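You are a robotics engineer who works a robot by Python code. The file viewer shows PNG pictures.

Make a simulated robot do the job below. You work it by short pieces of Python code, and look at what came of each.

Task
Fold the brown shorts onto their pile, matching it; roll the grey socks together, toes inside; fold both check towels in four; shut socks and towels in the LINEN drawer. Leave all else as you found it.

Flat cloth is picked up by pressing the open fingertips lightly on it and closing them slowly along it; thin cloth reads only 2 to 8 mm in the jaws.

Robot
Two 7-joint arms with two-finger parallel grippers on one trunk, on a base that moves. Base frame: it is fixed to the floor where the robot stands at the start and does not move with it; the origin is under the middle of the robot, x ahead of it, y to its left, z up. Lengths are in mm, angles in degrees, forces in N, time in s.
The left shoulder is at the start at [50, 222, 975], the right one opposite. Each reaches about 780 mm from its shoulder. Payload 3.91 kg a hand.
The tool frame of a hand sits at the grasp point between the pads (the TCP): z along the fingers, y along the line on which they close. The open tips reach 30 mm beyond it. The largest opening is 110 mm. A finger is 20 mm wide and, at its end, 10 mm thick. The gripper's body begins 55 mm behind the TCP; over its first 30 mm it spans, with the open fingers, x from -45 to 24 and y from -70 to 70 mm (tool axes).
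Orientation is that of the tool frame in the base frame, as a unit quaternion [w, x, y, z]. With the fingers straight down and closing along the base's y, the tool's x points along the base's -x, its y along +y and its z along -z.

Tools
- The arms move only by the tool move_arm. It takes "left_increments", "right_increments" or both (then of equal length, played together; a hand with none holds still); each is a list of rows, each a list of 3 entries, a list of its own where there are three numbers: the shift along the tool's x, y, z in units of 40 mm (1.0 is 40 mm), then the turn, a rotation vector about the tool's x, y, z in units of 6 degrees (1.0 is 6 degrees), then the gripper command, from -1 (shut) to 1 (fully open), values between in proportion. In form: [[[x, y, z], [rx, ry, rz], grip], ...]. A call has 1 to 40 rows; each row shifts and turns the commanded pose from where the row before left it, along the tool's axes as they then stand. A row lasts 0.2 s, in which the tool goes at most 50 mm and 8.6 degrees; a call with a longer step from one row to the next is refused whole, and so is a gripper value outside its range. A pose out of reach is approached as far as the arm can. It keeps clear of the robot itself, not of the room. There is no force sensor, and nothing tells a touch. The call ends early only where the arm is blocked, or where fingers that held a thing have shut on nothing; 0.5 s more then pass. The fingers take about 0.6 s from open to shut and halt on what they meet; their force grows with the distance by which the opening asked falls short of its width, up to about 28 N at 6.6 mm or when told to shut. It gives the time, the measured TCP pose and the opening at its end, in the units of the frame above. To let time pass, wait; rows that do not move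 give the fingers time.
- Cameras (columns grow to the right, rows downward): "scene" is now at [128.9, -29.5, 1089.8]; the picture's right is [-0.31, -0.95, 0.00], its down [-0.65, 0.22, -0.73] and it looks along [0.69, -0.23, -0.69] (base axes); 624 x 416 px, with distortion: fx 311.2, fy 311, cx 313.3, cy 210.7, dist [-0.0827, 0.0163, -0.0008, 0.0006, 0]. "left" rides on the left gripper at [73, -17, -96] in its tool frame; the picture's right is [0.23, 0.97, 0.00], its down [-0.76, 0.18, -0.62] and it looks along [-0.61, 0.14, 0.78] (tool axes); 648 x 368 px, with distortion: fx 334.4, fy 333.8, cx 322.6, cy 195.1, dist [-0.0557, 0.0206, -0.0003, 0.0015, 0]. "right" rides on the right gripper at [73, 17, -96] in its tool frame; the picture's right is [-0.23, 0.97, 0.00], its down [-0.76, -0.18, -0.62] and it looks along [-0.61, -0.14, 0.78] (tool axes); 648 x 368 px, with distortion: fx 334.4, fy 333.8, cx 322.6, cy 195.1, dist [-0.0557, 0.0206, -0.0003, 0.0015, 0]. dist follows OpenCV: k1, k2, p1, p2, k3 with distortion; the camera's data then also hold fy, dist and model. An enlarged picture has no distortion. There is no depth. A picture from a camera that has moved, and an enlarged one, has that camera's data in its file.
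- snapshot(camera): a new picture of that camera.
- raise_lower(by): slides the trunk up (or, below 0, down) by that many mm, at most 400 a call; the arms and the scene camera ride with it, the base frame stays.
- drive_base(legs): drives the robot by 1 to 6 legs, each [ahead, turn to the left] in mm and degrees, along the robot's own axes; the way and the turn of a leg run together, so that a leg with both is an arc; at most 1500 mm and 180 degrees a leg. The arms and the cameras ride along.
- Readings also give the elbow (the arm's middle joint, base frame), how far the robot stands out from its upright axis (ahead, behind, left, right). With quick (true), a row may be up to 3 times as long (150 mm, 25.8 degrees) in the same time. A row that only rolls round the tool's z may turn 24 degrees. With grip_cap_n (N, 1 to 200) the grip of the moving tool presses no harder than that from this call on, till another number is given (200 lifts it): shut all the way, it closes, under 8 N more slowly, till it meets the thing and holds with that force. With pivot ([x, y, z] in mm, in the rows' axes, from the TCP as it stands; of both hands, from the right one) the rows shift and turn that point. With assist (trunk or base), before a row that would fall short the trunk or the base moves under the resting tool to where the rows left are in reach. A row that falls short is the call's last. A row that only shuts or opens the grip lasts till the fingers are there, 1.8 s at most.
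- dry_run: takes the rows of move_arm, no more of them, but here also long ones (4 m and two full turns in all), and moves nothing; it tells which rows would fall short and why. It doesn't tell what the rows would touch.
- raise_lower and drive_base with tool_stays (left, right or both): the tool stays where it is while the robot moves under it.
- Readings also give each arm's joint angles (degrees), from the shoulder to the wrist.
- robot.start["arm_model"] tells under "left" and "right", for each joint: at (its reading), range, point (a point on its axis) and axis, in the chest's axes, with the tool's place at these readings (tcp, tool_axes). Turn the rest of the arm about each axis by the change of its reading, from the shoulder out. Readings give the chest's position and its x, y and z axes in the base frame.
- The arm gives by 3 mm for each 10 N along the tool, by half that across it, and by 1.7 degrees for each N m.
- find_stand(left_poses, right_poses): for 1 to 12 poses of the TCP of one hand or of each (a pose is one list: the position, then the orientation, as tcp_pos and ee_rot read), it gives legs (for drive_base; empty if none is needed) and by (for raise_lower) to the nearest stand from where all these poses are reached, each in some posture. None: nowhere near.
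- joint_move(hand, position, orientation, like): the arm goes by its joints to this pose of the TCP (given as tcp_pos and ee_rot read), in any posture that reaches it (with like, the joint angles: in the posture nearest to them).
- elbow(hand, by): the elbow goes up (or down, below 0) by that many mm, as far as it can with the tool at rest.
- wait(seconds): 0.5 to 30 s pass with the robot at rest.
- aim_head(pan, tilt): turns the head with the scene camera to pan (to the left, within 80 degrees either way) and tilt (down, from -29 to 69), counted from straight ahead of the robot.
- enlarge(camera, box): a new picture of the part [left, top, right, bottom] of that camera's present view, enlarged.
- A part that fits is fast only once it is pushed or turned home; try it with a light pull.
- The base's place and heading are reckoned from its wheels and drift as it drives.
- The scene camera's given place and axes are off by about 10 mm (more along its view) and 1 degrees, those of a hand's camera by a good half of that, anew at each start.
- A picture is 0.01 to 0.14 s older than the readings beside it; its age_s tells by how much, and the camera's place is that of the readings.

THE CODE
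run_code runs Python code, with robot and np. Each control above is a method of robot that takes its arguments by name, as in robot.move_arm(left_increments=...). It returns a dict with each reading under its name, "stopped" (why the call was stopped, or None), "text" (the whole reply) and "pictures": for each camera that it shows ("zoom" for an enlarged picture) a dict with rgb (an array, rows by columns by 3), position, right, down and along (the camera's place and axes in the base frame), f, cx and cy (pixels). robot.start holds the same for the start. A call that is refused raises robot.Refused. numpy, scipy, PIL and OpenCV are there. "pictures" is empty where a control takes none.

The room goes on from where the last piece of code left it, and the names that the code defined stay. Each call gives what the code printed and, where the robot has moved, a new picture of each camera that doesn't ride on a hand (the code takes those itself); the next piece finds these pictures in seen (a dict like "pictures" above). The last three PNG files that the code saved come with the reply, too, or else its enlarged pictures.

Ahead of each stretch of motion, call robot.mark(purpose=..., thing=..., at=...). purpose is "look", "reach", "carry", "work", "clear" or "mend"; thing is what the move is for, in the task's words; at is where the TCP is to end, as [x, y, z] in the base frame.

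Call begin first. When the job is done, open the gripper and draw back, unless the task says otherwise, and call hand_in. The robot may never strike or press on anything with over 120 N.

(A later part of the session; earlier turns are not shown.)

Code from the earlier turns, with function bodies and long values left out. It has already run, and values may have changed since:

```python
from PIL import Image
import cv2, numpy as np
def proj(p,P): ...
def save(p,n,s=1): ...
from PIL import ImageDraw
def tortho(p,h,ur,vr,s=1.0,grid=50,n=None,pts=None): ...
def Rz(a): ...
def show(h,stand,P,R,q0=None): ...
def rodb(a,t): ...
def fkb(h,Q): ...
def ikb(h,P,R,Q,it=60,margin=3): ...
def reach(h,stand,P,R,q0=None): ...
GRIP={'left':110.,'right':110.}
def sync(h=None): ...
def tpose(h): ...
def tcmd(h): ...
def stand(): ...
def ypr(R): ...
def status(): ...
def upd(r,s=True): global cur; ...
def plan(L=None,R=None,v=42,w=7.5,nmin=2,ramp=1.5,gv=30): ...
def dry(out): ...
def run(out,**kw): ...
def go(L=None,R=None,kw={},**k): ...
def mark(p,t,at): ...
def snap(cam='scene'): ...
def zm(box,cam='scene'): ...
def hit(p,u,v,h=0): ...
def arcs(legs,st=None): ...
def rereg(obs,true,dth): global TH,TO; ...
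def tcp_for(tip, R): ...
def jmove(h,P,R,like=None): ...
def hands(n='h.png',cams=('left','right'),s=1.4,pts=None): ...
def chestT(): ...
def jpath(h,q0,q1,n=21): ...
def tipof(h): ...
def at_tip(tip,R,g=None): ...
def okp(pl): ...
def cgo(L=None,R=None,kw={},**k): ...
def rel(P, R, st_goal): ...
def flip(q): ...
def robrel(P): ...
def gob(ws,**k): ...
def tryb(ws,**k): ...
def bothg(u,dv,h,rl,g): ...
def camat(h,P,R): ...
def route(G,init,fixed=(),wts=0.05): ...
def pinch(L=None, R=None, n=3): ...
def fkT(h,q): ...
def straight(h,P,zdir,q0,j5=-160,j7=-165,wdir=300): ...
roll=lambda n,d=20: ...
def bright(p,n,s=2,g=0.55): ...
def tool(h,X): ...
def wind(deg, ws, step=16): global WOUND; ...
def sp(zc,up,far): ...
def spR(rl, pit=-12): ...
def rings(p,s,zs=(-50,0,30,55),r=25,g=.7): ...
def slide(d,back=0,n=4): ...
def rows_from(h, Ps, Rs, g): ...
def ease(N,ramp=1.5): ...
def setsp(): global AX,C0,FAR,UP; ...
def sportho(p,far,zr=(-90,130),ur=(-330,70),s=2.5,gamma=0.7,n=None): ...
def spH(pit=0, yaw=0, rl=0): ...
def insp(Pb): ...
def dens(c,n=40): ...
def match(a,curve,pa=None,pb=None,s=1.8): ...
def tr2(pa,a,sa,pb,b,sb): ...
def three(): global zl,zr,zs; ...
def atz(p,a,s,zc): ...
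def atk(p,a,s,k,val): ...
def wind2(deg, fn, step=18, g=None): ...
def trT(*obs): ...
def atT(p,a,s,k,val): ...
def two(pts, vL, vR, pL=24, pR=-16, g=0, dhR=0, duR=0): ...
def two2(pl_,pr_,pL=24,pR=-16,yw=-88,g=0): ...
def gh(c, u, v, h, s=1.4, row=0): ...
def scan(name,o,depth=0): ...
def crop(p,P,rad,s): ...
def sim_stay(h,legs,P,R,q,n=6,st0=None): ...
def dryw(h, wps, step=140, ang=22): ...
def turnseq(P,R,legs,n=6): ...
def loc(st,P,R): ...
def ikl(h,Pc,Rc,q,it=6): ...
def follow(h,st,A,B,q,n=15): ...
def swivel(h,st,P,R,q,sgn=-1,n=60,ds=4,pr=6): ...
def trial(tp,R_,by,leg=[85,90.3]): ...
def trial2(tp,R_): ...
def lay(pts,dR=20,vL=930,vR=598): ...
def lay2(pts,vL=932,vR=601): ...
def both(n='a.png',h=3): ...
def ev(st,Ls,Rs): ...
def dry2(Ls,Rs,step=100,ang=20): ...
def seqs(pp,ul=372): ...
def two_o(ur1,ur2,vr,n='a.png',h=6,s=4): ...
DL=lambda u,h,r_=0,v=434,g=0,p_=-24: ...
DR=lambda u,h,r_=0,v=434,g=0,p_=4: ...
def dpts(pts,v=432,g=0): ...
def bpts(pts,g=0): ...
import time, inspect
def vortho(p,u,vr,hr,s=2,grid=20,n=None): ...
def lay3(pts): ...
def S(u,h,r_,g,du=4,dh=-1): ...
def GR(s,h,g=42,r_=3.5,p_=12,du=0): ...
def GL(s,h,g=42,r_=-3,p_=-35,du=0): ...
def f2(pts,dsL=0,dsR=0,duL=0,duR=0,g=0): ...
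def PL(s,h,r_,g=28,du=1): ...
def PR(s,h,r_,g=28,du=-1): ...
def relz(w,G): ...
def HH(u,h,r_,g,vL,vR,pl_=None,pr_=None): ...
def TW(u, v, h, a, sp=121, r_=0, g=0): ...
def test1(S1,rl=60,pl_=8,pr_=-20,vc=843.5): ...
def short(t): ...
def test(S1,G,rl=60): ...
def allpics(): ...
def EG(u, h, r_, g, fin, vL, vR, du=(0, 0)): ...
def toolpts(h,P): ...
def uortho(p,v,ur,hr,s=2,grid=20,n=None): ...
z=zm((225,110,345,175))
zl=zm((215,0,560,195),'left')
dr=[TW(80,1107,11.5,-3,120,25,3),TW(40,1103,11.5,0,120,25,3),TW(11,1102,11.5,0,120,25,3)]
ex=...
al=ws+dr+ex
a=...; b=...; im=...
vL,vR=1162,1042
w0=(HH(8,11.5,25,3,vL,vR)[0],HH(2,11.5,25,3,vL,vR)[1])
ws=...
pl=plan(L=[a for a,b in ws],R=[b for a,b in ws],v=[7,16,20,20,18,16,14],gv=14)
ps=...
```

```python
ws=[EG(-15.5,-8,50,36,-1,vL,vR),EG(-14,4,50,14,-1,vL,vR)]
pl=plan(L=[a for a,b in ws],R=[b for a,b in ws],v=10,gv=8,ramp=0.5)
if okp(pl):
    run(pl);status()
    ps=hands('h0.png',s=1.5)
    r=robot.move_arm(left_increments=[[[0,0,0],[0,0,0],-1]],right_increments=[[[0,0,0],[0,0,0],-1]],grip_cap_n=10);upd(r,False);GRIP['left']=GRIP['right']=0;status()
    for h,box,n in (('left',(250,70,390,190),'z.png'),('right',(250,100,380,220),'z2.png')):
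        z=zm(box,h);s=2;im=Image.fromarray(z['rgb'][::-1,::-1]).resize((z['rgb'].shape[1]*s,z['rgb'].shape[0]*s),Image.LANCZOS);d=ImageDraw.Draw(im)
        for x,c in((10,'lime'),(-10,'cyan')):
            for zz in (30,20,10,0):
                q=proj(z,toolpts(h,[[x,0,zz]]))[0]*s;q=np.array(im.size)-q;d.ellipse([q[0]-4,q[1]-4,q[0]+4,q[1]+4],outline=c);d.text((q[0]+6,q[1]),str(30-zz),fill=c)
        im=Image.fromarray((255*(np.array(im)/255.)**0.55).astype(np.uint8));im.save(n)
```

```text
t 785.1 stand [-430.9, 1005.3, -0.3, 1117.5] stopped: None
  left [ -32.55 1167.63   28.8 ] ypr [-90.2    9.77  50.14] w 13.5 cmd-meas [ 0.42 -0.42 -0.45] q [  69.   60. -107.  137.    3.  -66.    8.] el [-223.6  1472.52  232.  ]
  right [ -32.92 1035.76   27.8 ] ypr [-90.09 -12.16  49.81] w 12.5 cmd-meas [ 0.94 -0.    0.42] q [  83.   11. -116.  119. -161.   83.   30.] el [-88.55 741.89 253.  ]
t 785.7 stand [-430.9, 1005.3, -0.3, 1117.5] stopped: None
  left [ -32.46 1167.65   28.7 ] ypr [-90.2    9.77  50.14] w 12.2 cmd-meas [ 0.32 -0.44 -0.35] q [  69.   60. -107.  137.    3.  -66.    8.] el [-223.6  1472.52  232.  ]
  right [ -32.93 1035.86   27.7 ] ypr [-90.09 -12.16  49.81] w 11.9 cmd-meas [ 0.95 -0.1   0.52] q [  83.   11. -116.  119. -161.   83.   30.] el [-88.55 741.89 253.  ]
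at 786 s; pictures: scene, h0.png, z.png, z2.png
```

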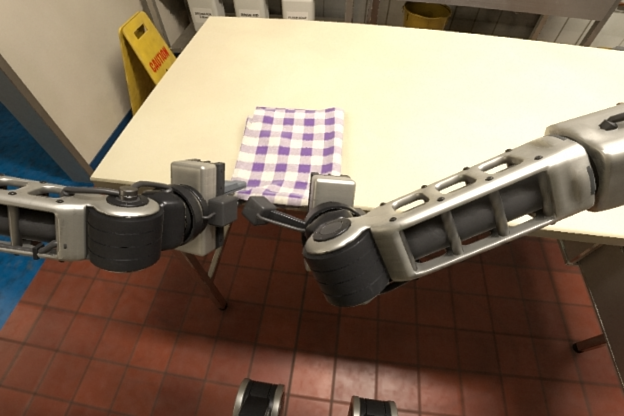

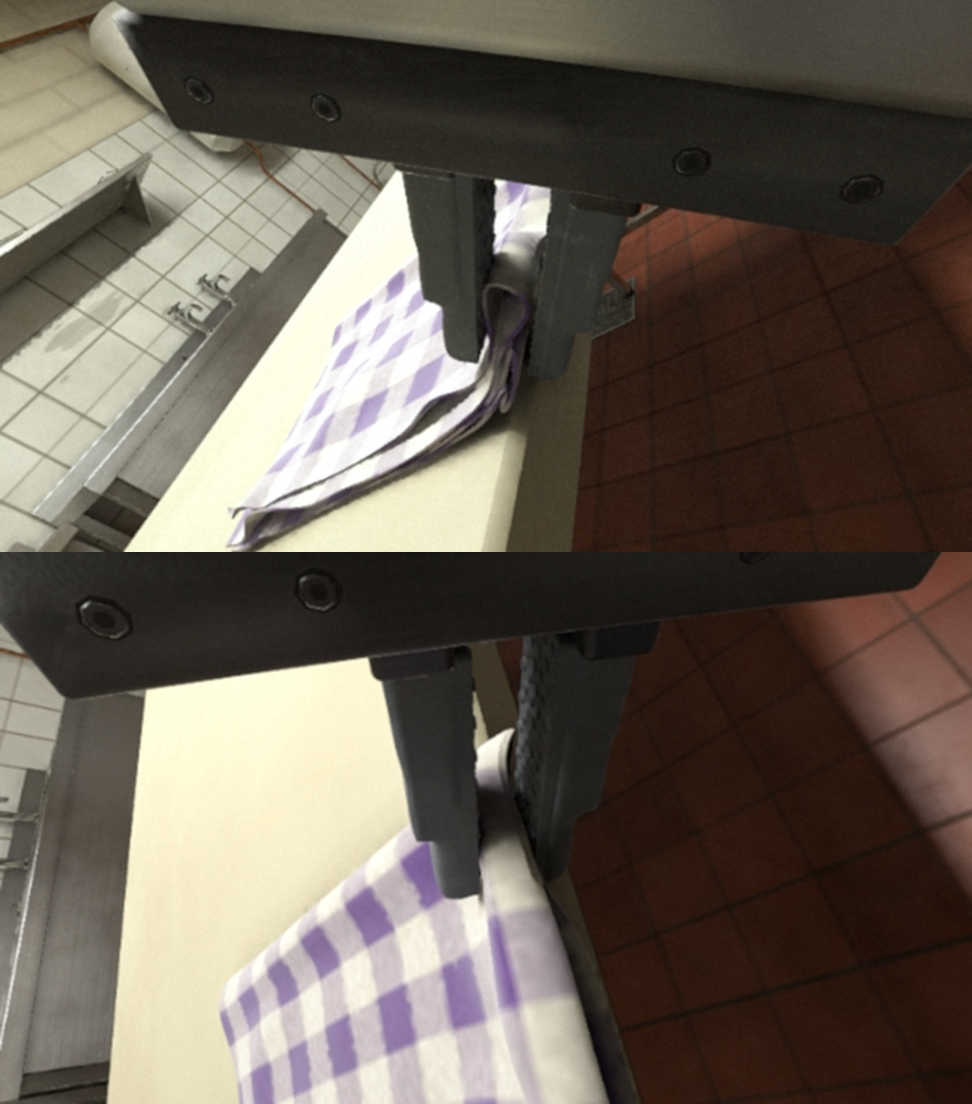

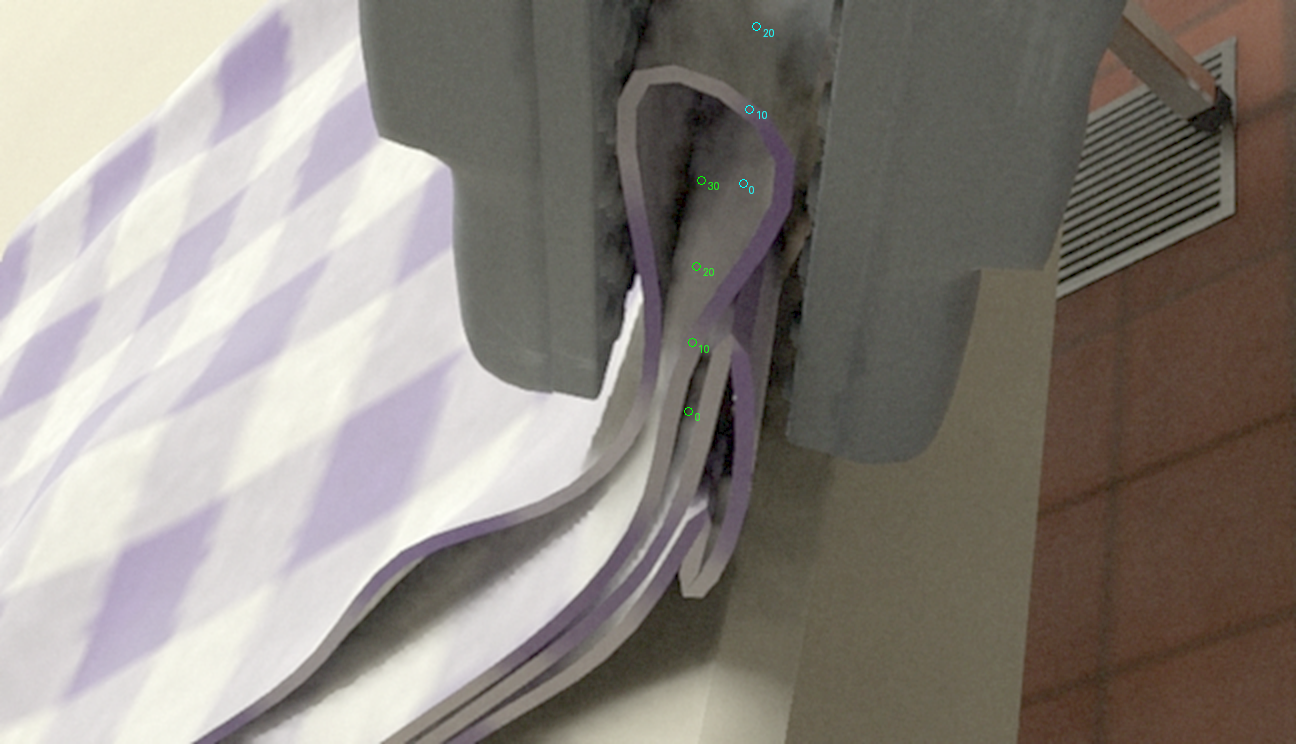

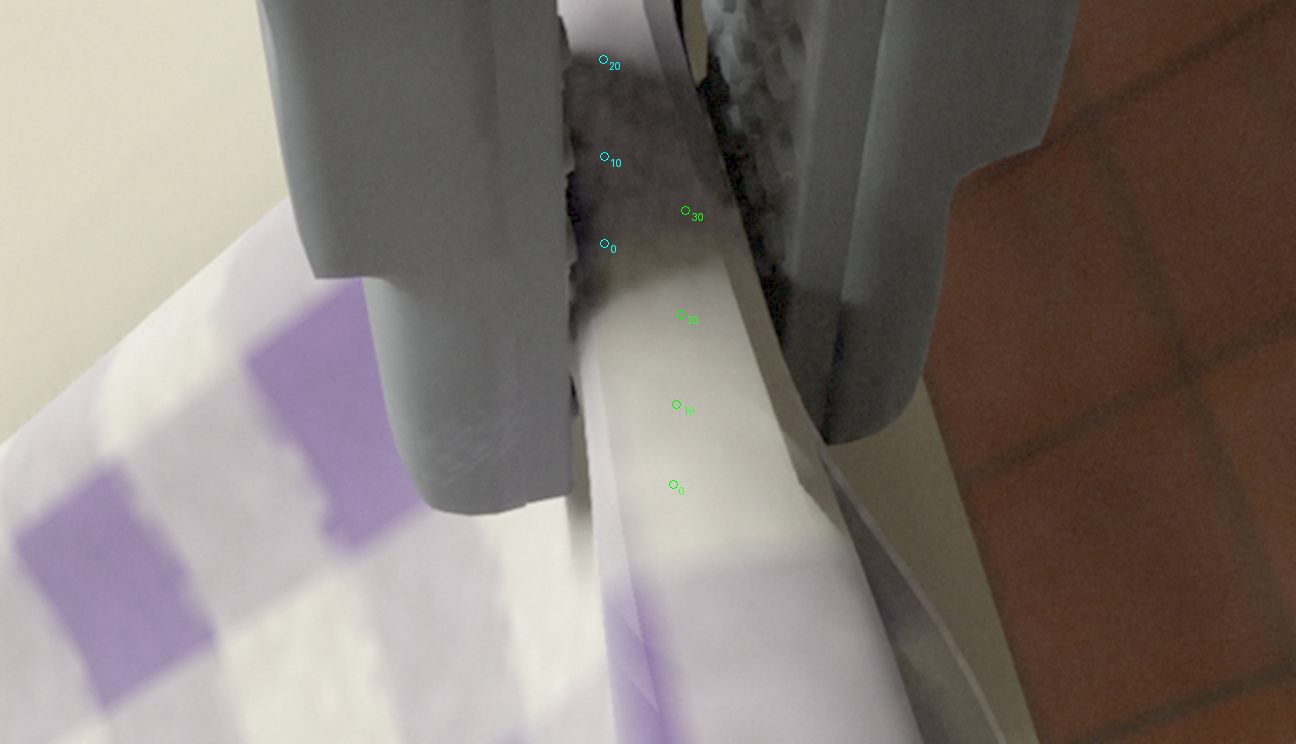

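```python
r=robot.wait(seconds=0.7);upd(r,False);status()
def gripviews():
    for h,box,n in (('left',(250,70,390,190),'z.png'),('right',(250,100,380,220),'z2.png')):
        z=zm(box,h);s=2;im=Image.fromarray(z['rgb'][::-1,::-1]).resize((z['rgb'].shape[1]*s,z['rgb'].shape[0]*s),Image.LANCZOS);d=ImageDraw.Draw(im)
        for x,c in((10,'lime'),(-10,'cyan')):
            for zz in (30,20,10,0):
                q=proj(z,toolpts(h,[[x,0,zz]]))[0]*s;q=np.array(im.size)-q;d.ellipse([q[0]-4,q[1]-4,q[0]+4,q[1]+4],outline=c);d.text((q[0]+6,q[1]),str(30-zz),fill=c)
        im=Image.fromarray((255*(np.array(im)/255.)**0.55).astype(np.uint8));im.save(n)
z3=zm((228,170,328,225));save(z3,'z3.png',2)
gripviews()
```

```text
t 786.4 stand [-430.9, 1005.3, -0.3, 1117.5] stopped: None
  left [ -32.46 1167.65   28.7 ] ypr [-90.2    9.77  50.14] w 12.2 cmd-meas [ 0.32 -0.44 -0.35] q [  69.   60. -107.  137.    3.  -66.    8.] el [-223.6  1472.52  232.  ]
  right [ -32.93 1035.86   27.8 ] ypr [-90.09 -12.16  49.81] w 11.9 cmd-meas [ 0.95 -0.1   0.42] q [  83.   11. -116.  119. -161.   83.   30.] el [-88.55 741.89 253.  ]
at 786 s; pictures: scene, z3.png, z.png, z2.png
```

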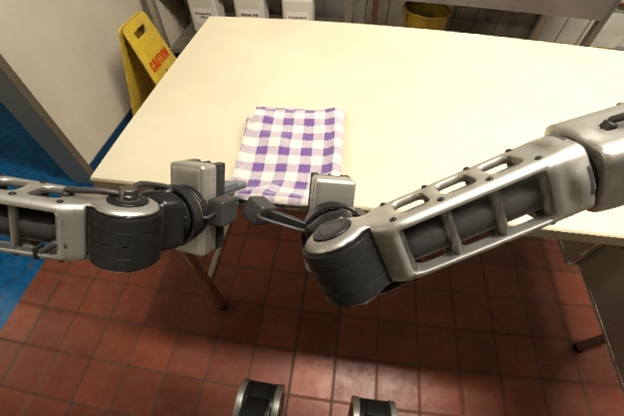

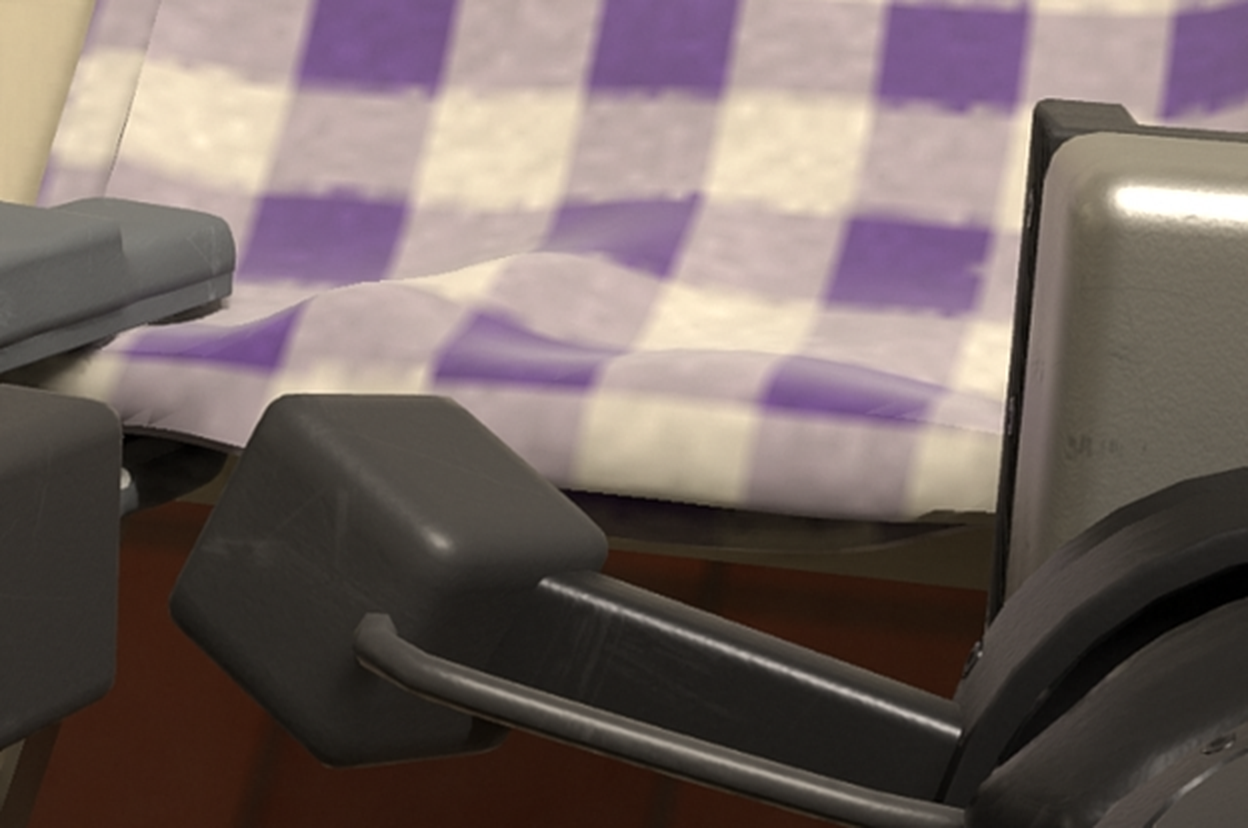

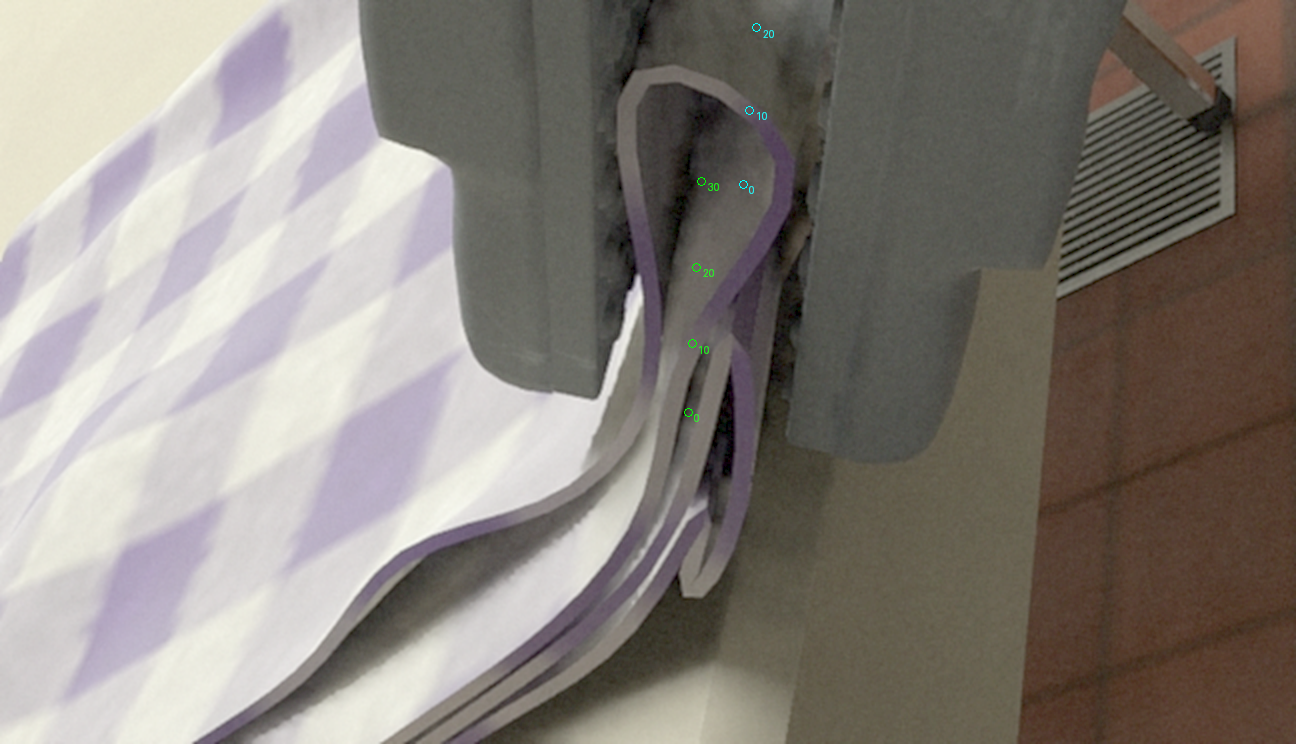

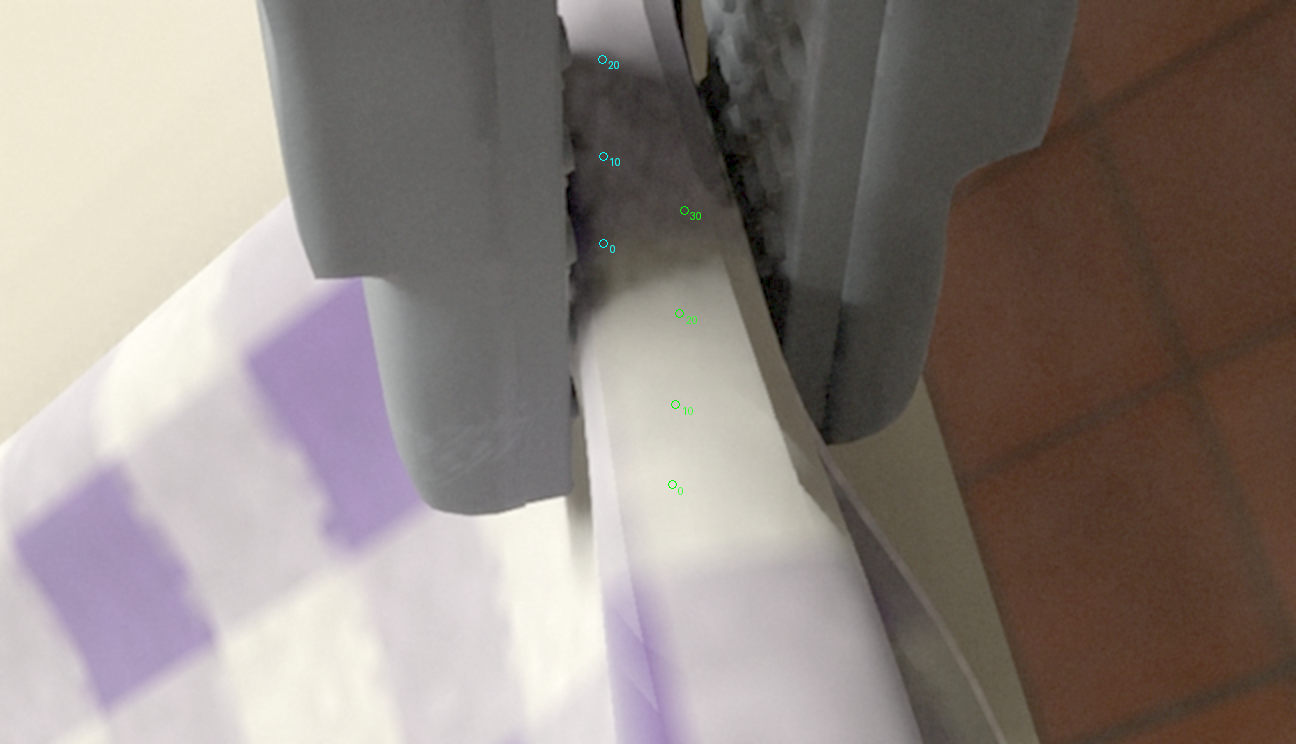

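```python
r=robot.move_arm(left_increments=[[[0,0,0],[0,0,0],-1]],right_increments=[[[0,0,0],[0,0,0],-1]],grip_cap_n=200);upd(r,False);status()
time.sleep(0.5)
z3=zm((228,170,328,225));save(z3,'z3.png',2)
gripviews()
```

```text
t 787.3 stand [-430.9, 1005.3, -0.3, 1117.6] stopped: None
  left [ -32.11 1167.4    29.5 ] ypr [-90.2    9.77  50.36] w 5.3 cmd-meas [-0.03 -0.2  -1.15] q [  69.   60. -106.  137.    3.  -66.    8.] el [-223.6  1472.52  232.  ]
  right [ -32.95 1035.96   27.9 ] ypr [-90.28 -12.36  49.89] w 8.6 cmd-meas [ 0.97 -0.2   0.32] q [  83.   11. -116.  119. -161.   83.   30.] el [-88.55 741.89 253.  ]
at 787 s; pictures: scene, z3.png, z.png, z2.png
```

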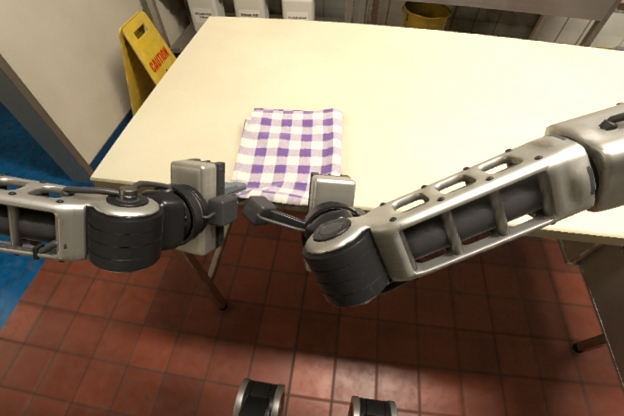

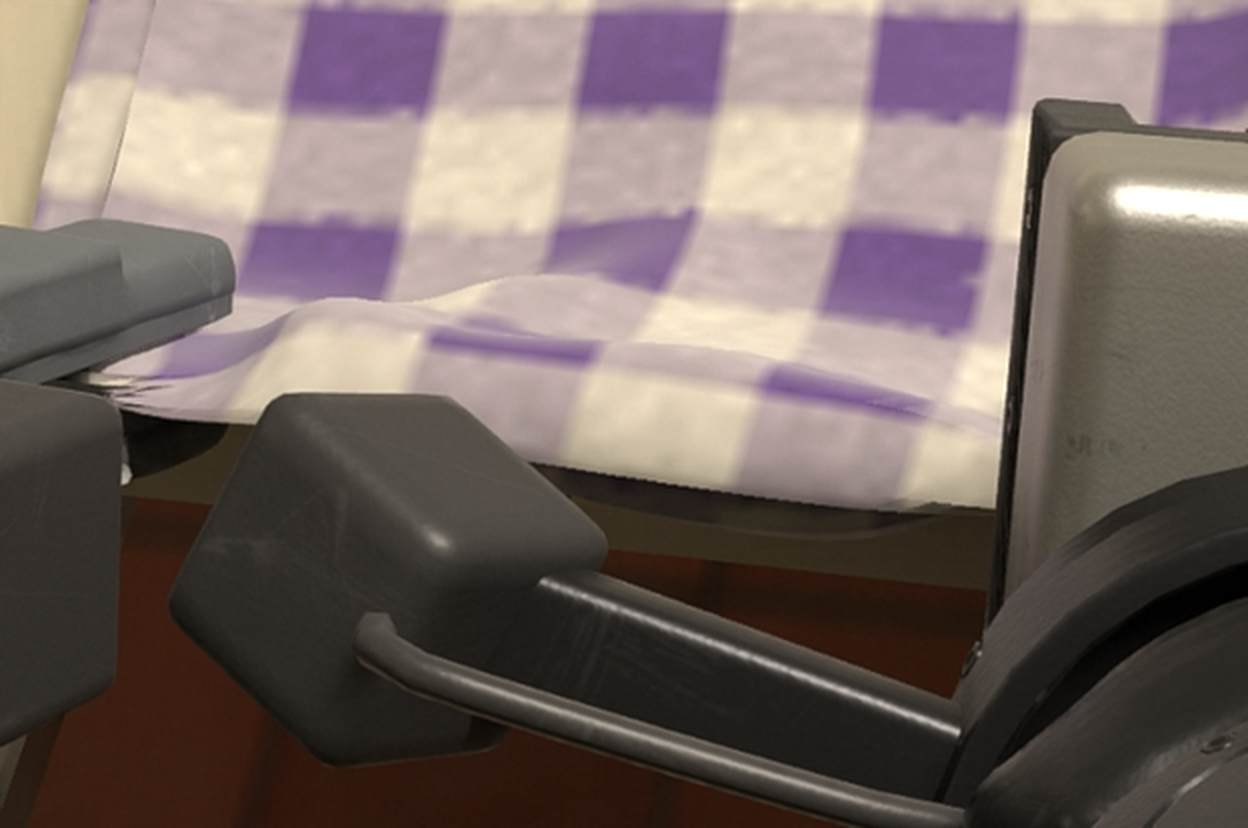

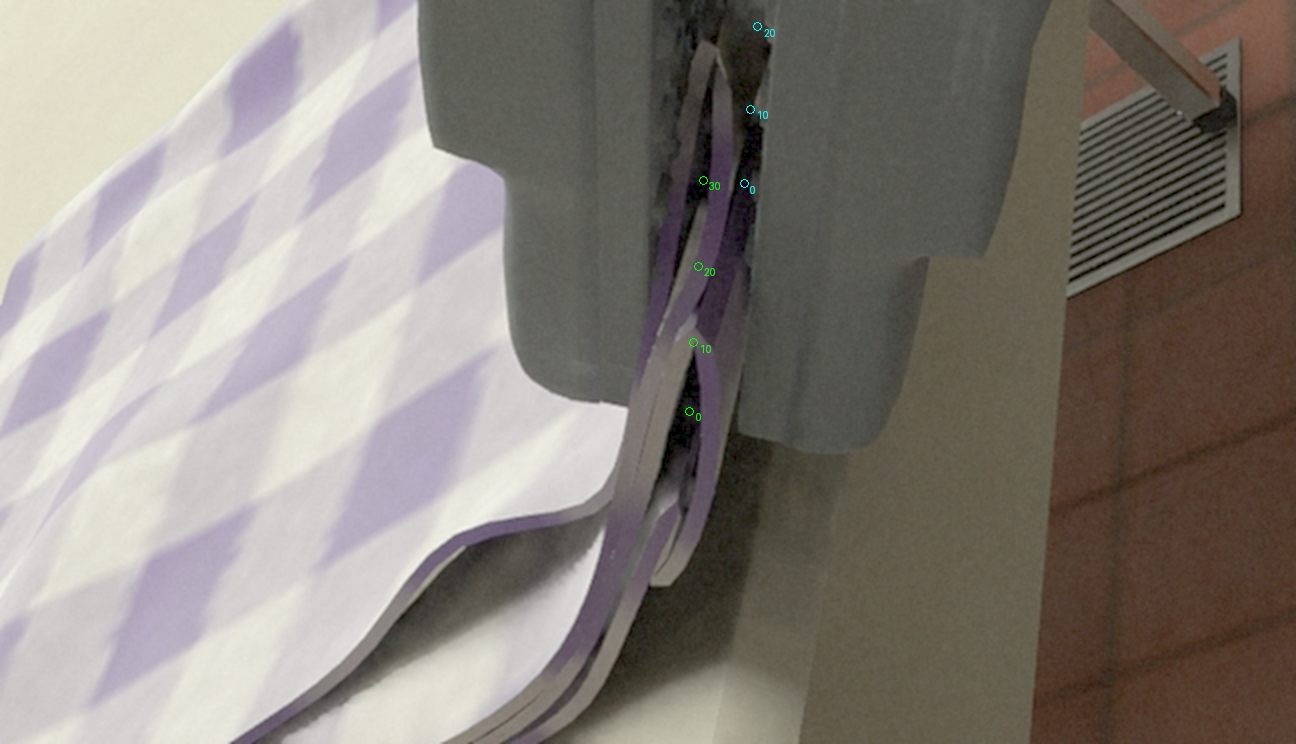

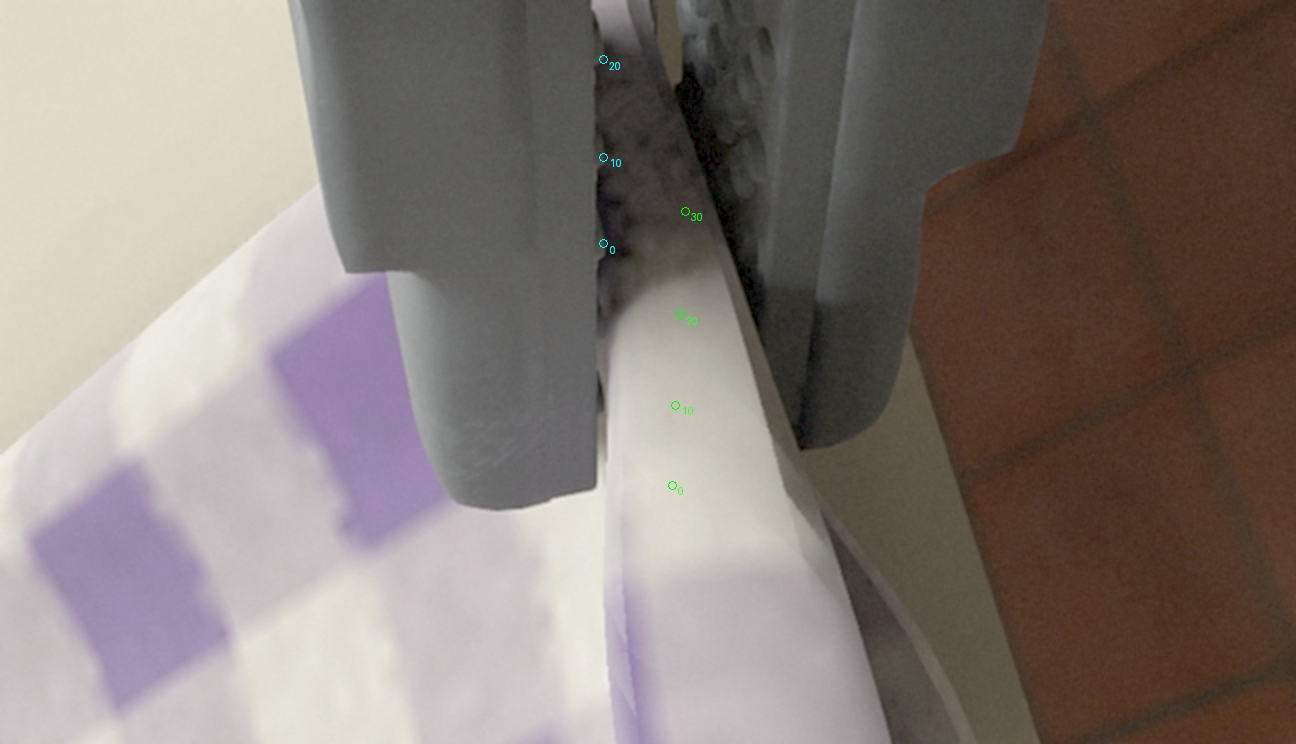

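```python
ws=[HH(2,70,46,0,vL,vR),HH(36,150,36,0,vL,vR)]
pl=plan(L=[a for a,b in ws],R=[b for a,b in ws],v=22)
if okp(pl):
    mark('carry','purple check towel',(30,1102,345))
    run(pl);status()
    p=snap('scene');save(p,'a.png',2)
    ps=hands('h.png',s=1.5)
```

```text
t 789.5 stand [-430.9, 1005.3, -0.3, 1121.5] stopped: None
  left [  18.19 1167.45  174.  ] ypr [-90.02  10.26  36.37] w 5.0 cmd-meas [ 0.45 -0.24 -0.1 ] q [ 96.  58. -92. 129.  63. -70. -16.] el [-204.47 1467.85  319.  ]
  right [  17.39 1036.32  173.4 ] ypr [-90.07 -12.11  36.2 ] w 4.0 cmd-meas [ 1.36 -0.55  0.34] q [  99.   18.  -95.  112. -120.   76.    6.] el [-94.85 709.25 347.  ]
at 790 s; pictures: scene, a.png, h.png
```

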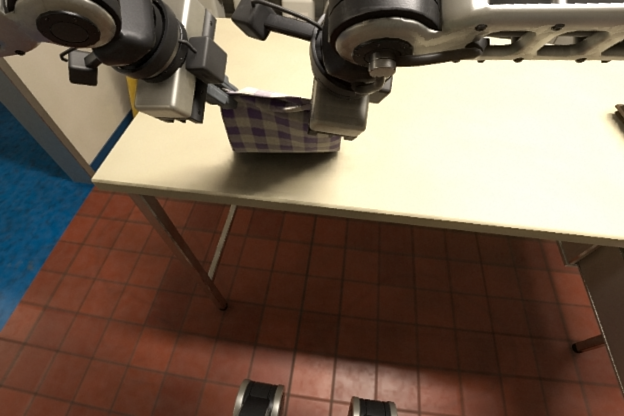

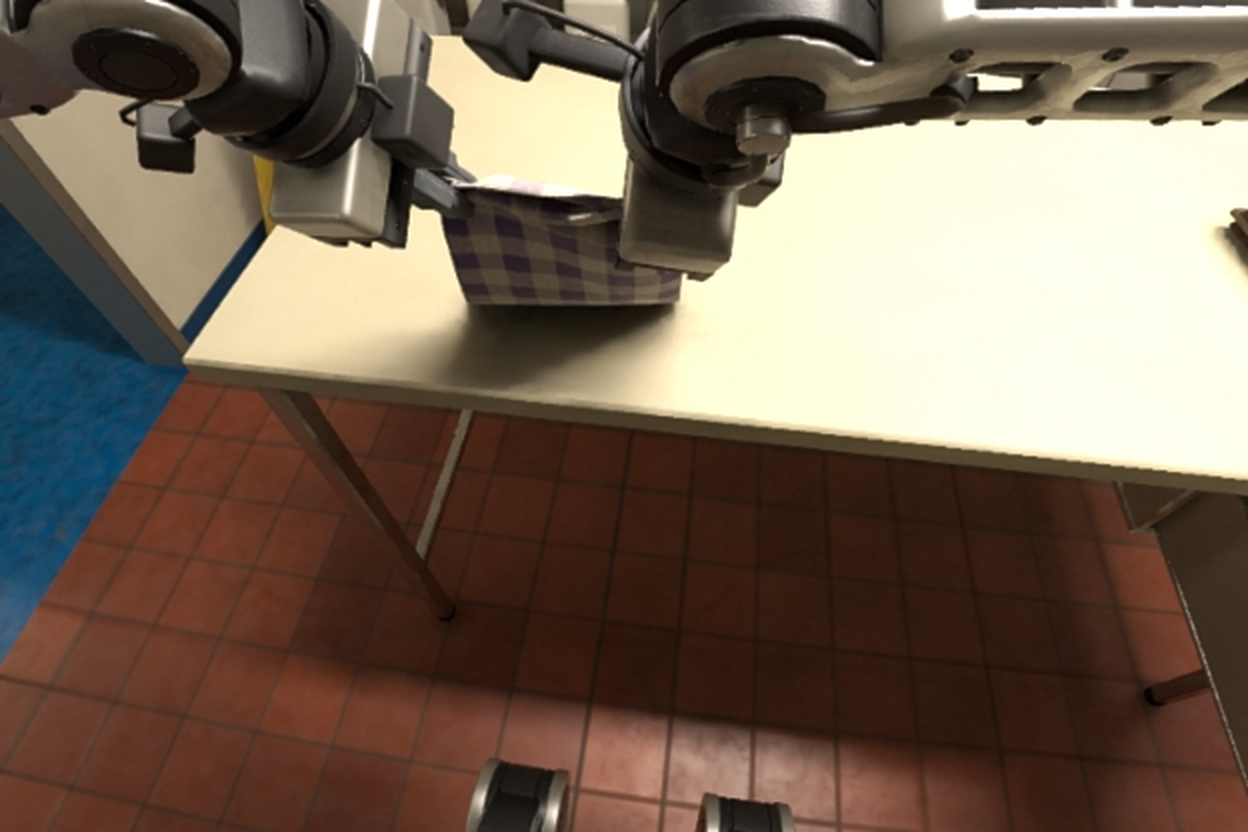

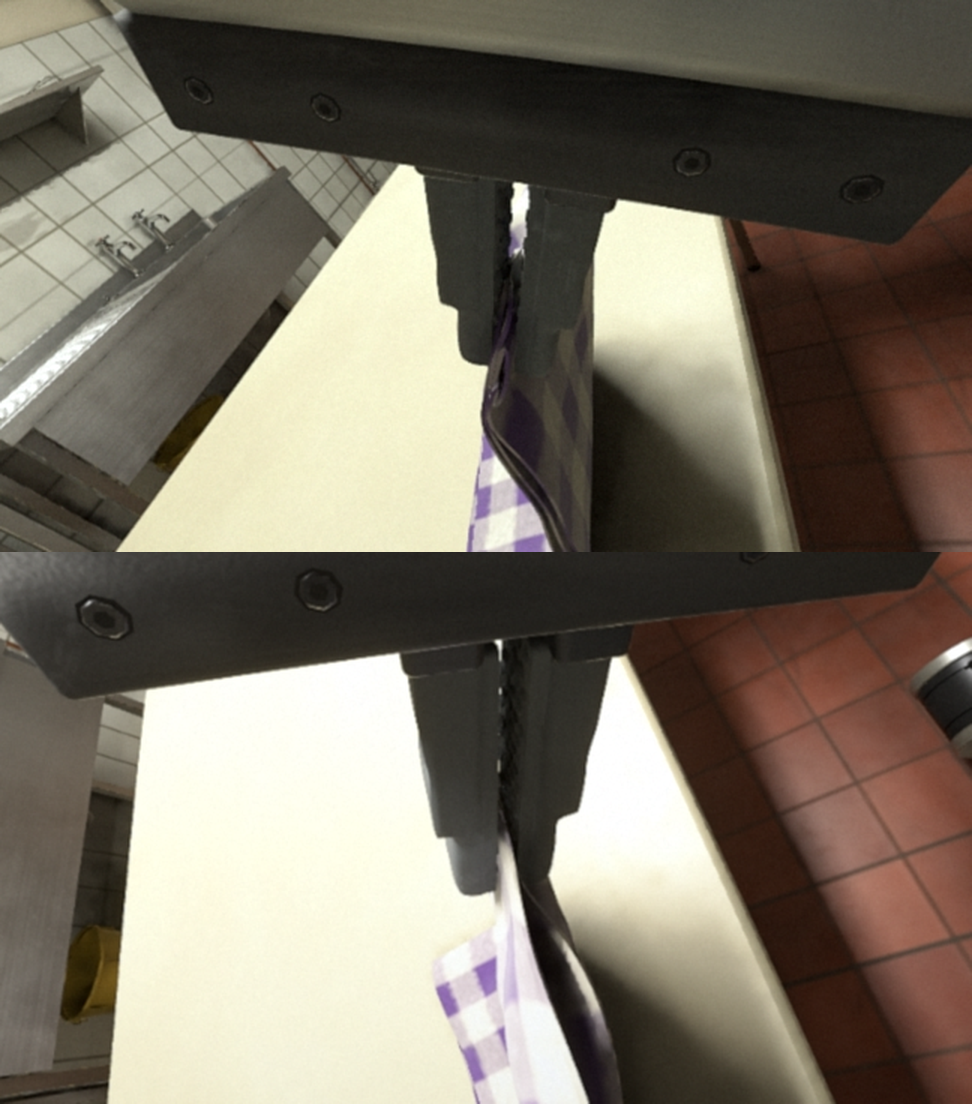

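```python
ws=[HH(60,225,24,0,vL,vR),HH(52,280,16,0,vL,vR),HH(35,318,12,0,vL,vR)]
pl=plan(L=[a for a,b in ws],R=[b for a,b in ws],v=26)
if okp(pl):
    run(pl);status()
    time.sleep(1)
    p=snap('scene');save(p,'a.png',2)
    ps=hands('h.png',s=1.5)
    vortho(p,42,(980,1240),(40,280),3,20,n='o.png')
```

```text
t 792.3 stand [-430.9, 1005.3, -0.3, 1119.1] stopped: None
  left [  28.17 1167.32  347.  ] ypr [-90.18  10.06  11.88] w 5.0 cmd-meas [ 0.69 -0.11 -0.1 ] q [ 115.   42.  -80.   92.  107. -100.  -35.] el [-166.16 1407.7   403.  ]
  right [  27.46 1035.7   346.7 ] ypr [-89.77 -11.86  11.91] w 3.6 cmd-meas [1.44 0.07 0.  ] q [113.  10. -77.  76. -78.  96. -21.] el [-109.03  748.35  419.  ]
at 794 s; pictures: scene, a.png, h.png, o.png
```

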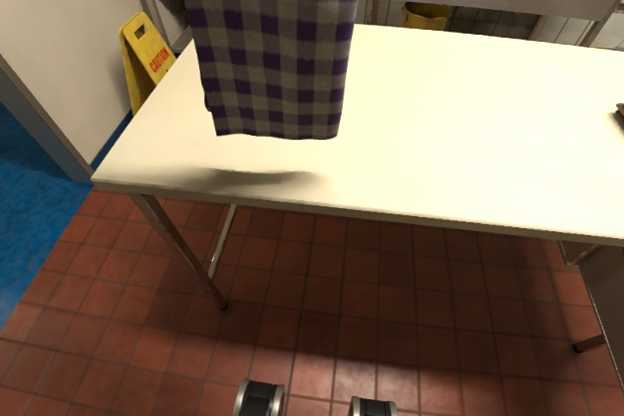

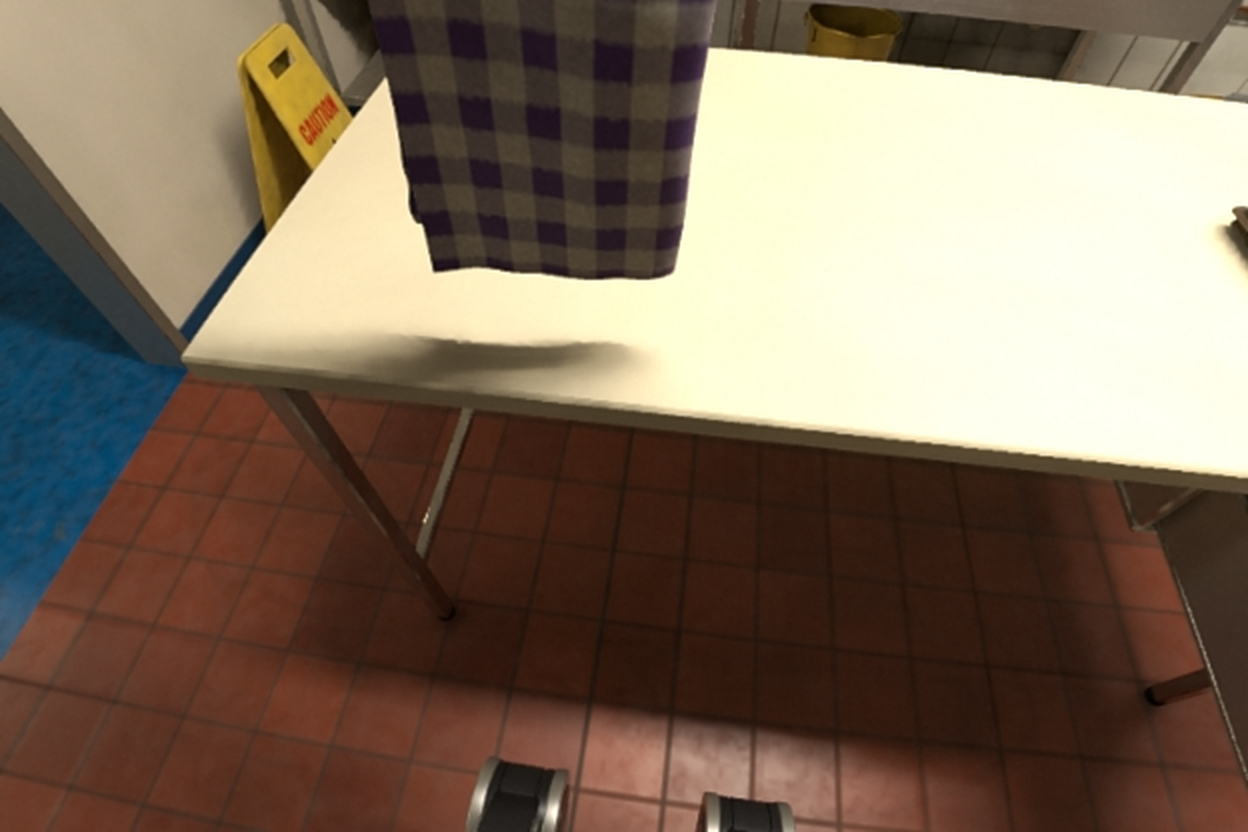

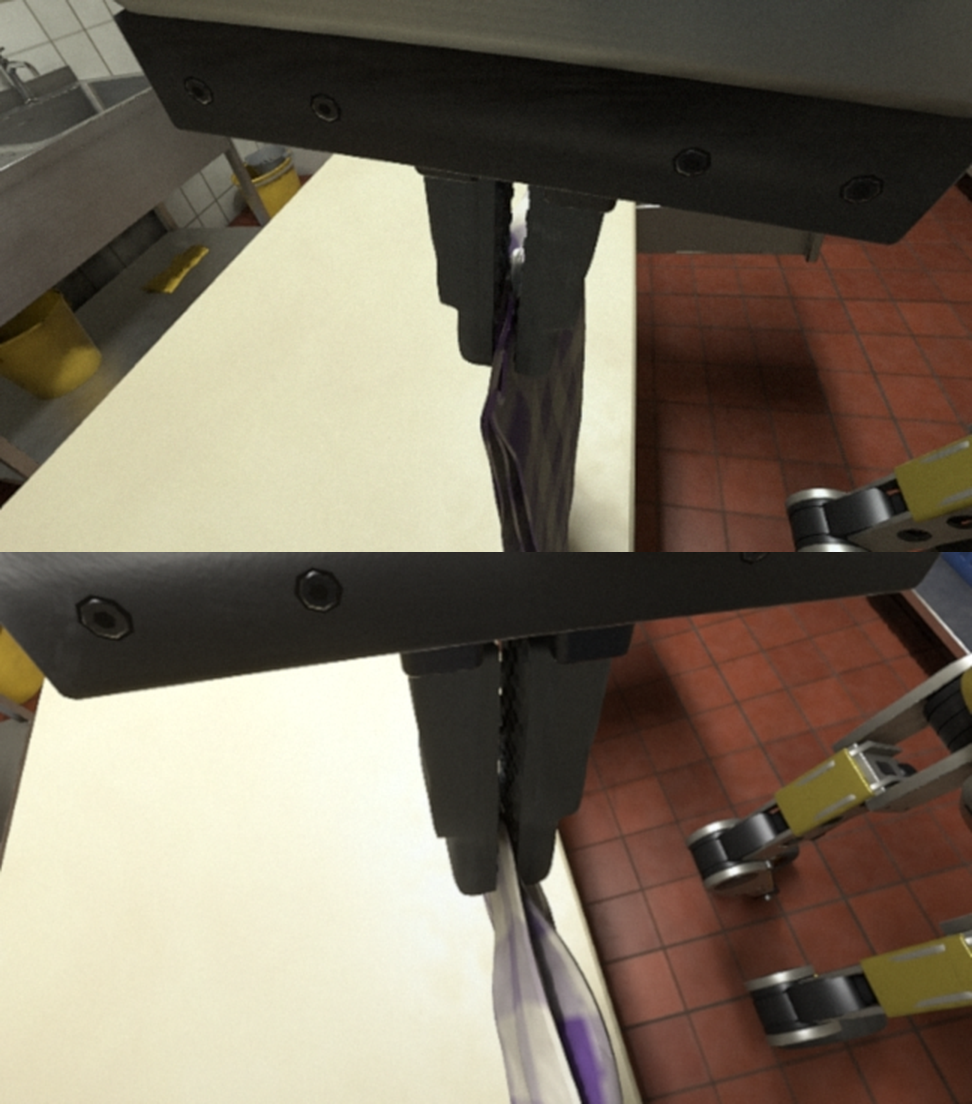

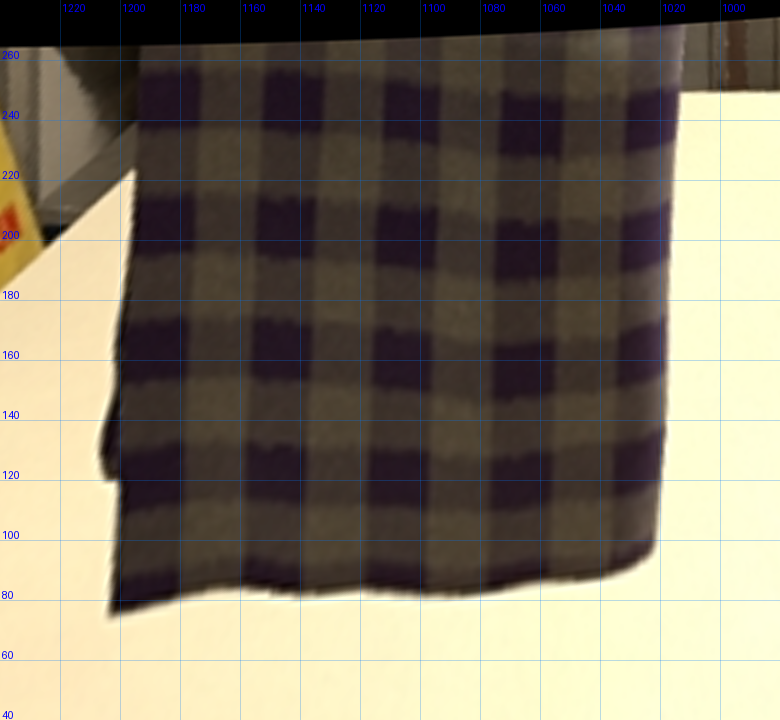

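```python
legs=route(np.array([-212,760,-69]),[[207,-68],[150,0]],fixed=[(1,1)])
mark('carry','purple check towel',(45,350,345))
r=robot.drive_base(legs=legs);upd(r,True);GRIP['left']=GRIP['right']=0;status()
time.sleep(1)
p=snap('scene');save(p,'a.png',2)
ps=hands('h.png',s=1.5)
a=tortho(p,0,(-400,200),(-50,650),1.2,50);b=tortho(p,-65,(-400,200),(-50,650),1.2,50)
im=Image.new('RGB',(a.width*2,a.height));im.paste(a,(0,0));im.paste(b,(a.width,0));im.save('o.png')
```

```text
[[219.0, -68.7], [137.4, 0.0]] [array([-261.,  888.,  -69.]), array([-212.,  760.,  -69.])]
t 798.6 stand [-205.1, 756.0, -69.1, 1119.1] stopped: None
  left [110.08 388.27 346.9 ] ypr [-158.86   10.06   11.89] w 5.0 cmd-meas [0. 0. 0.] q [ 115.   41.  -80.   92.  107. -100.  -35.] el [264.29 656.26 403.  ]
  right [-12.99 341.65 345.9 ] ypr [-159.06  -11.86   12.01] w 3.3 cmd-meas [0. 0. 0.] q [113.  10. -77.  76. -78.  96. -20.] el [-330.56  365.87  419.  ]
at 800 s; pictures: scene, a.png, h.png, o.png
```

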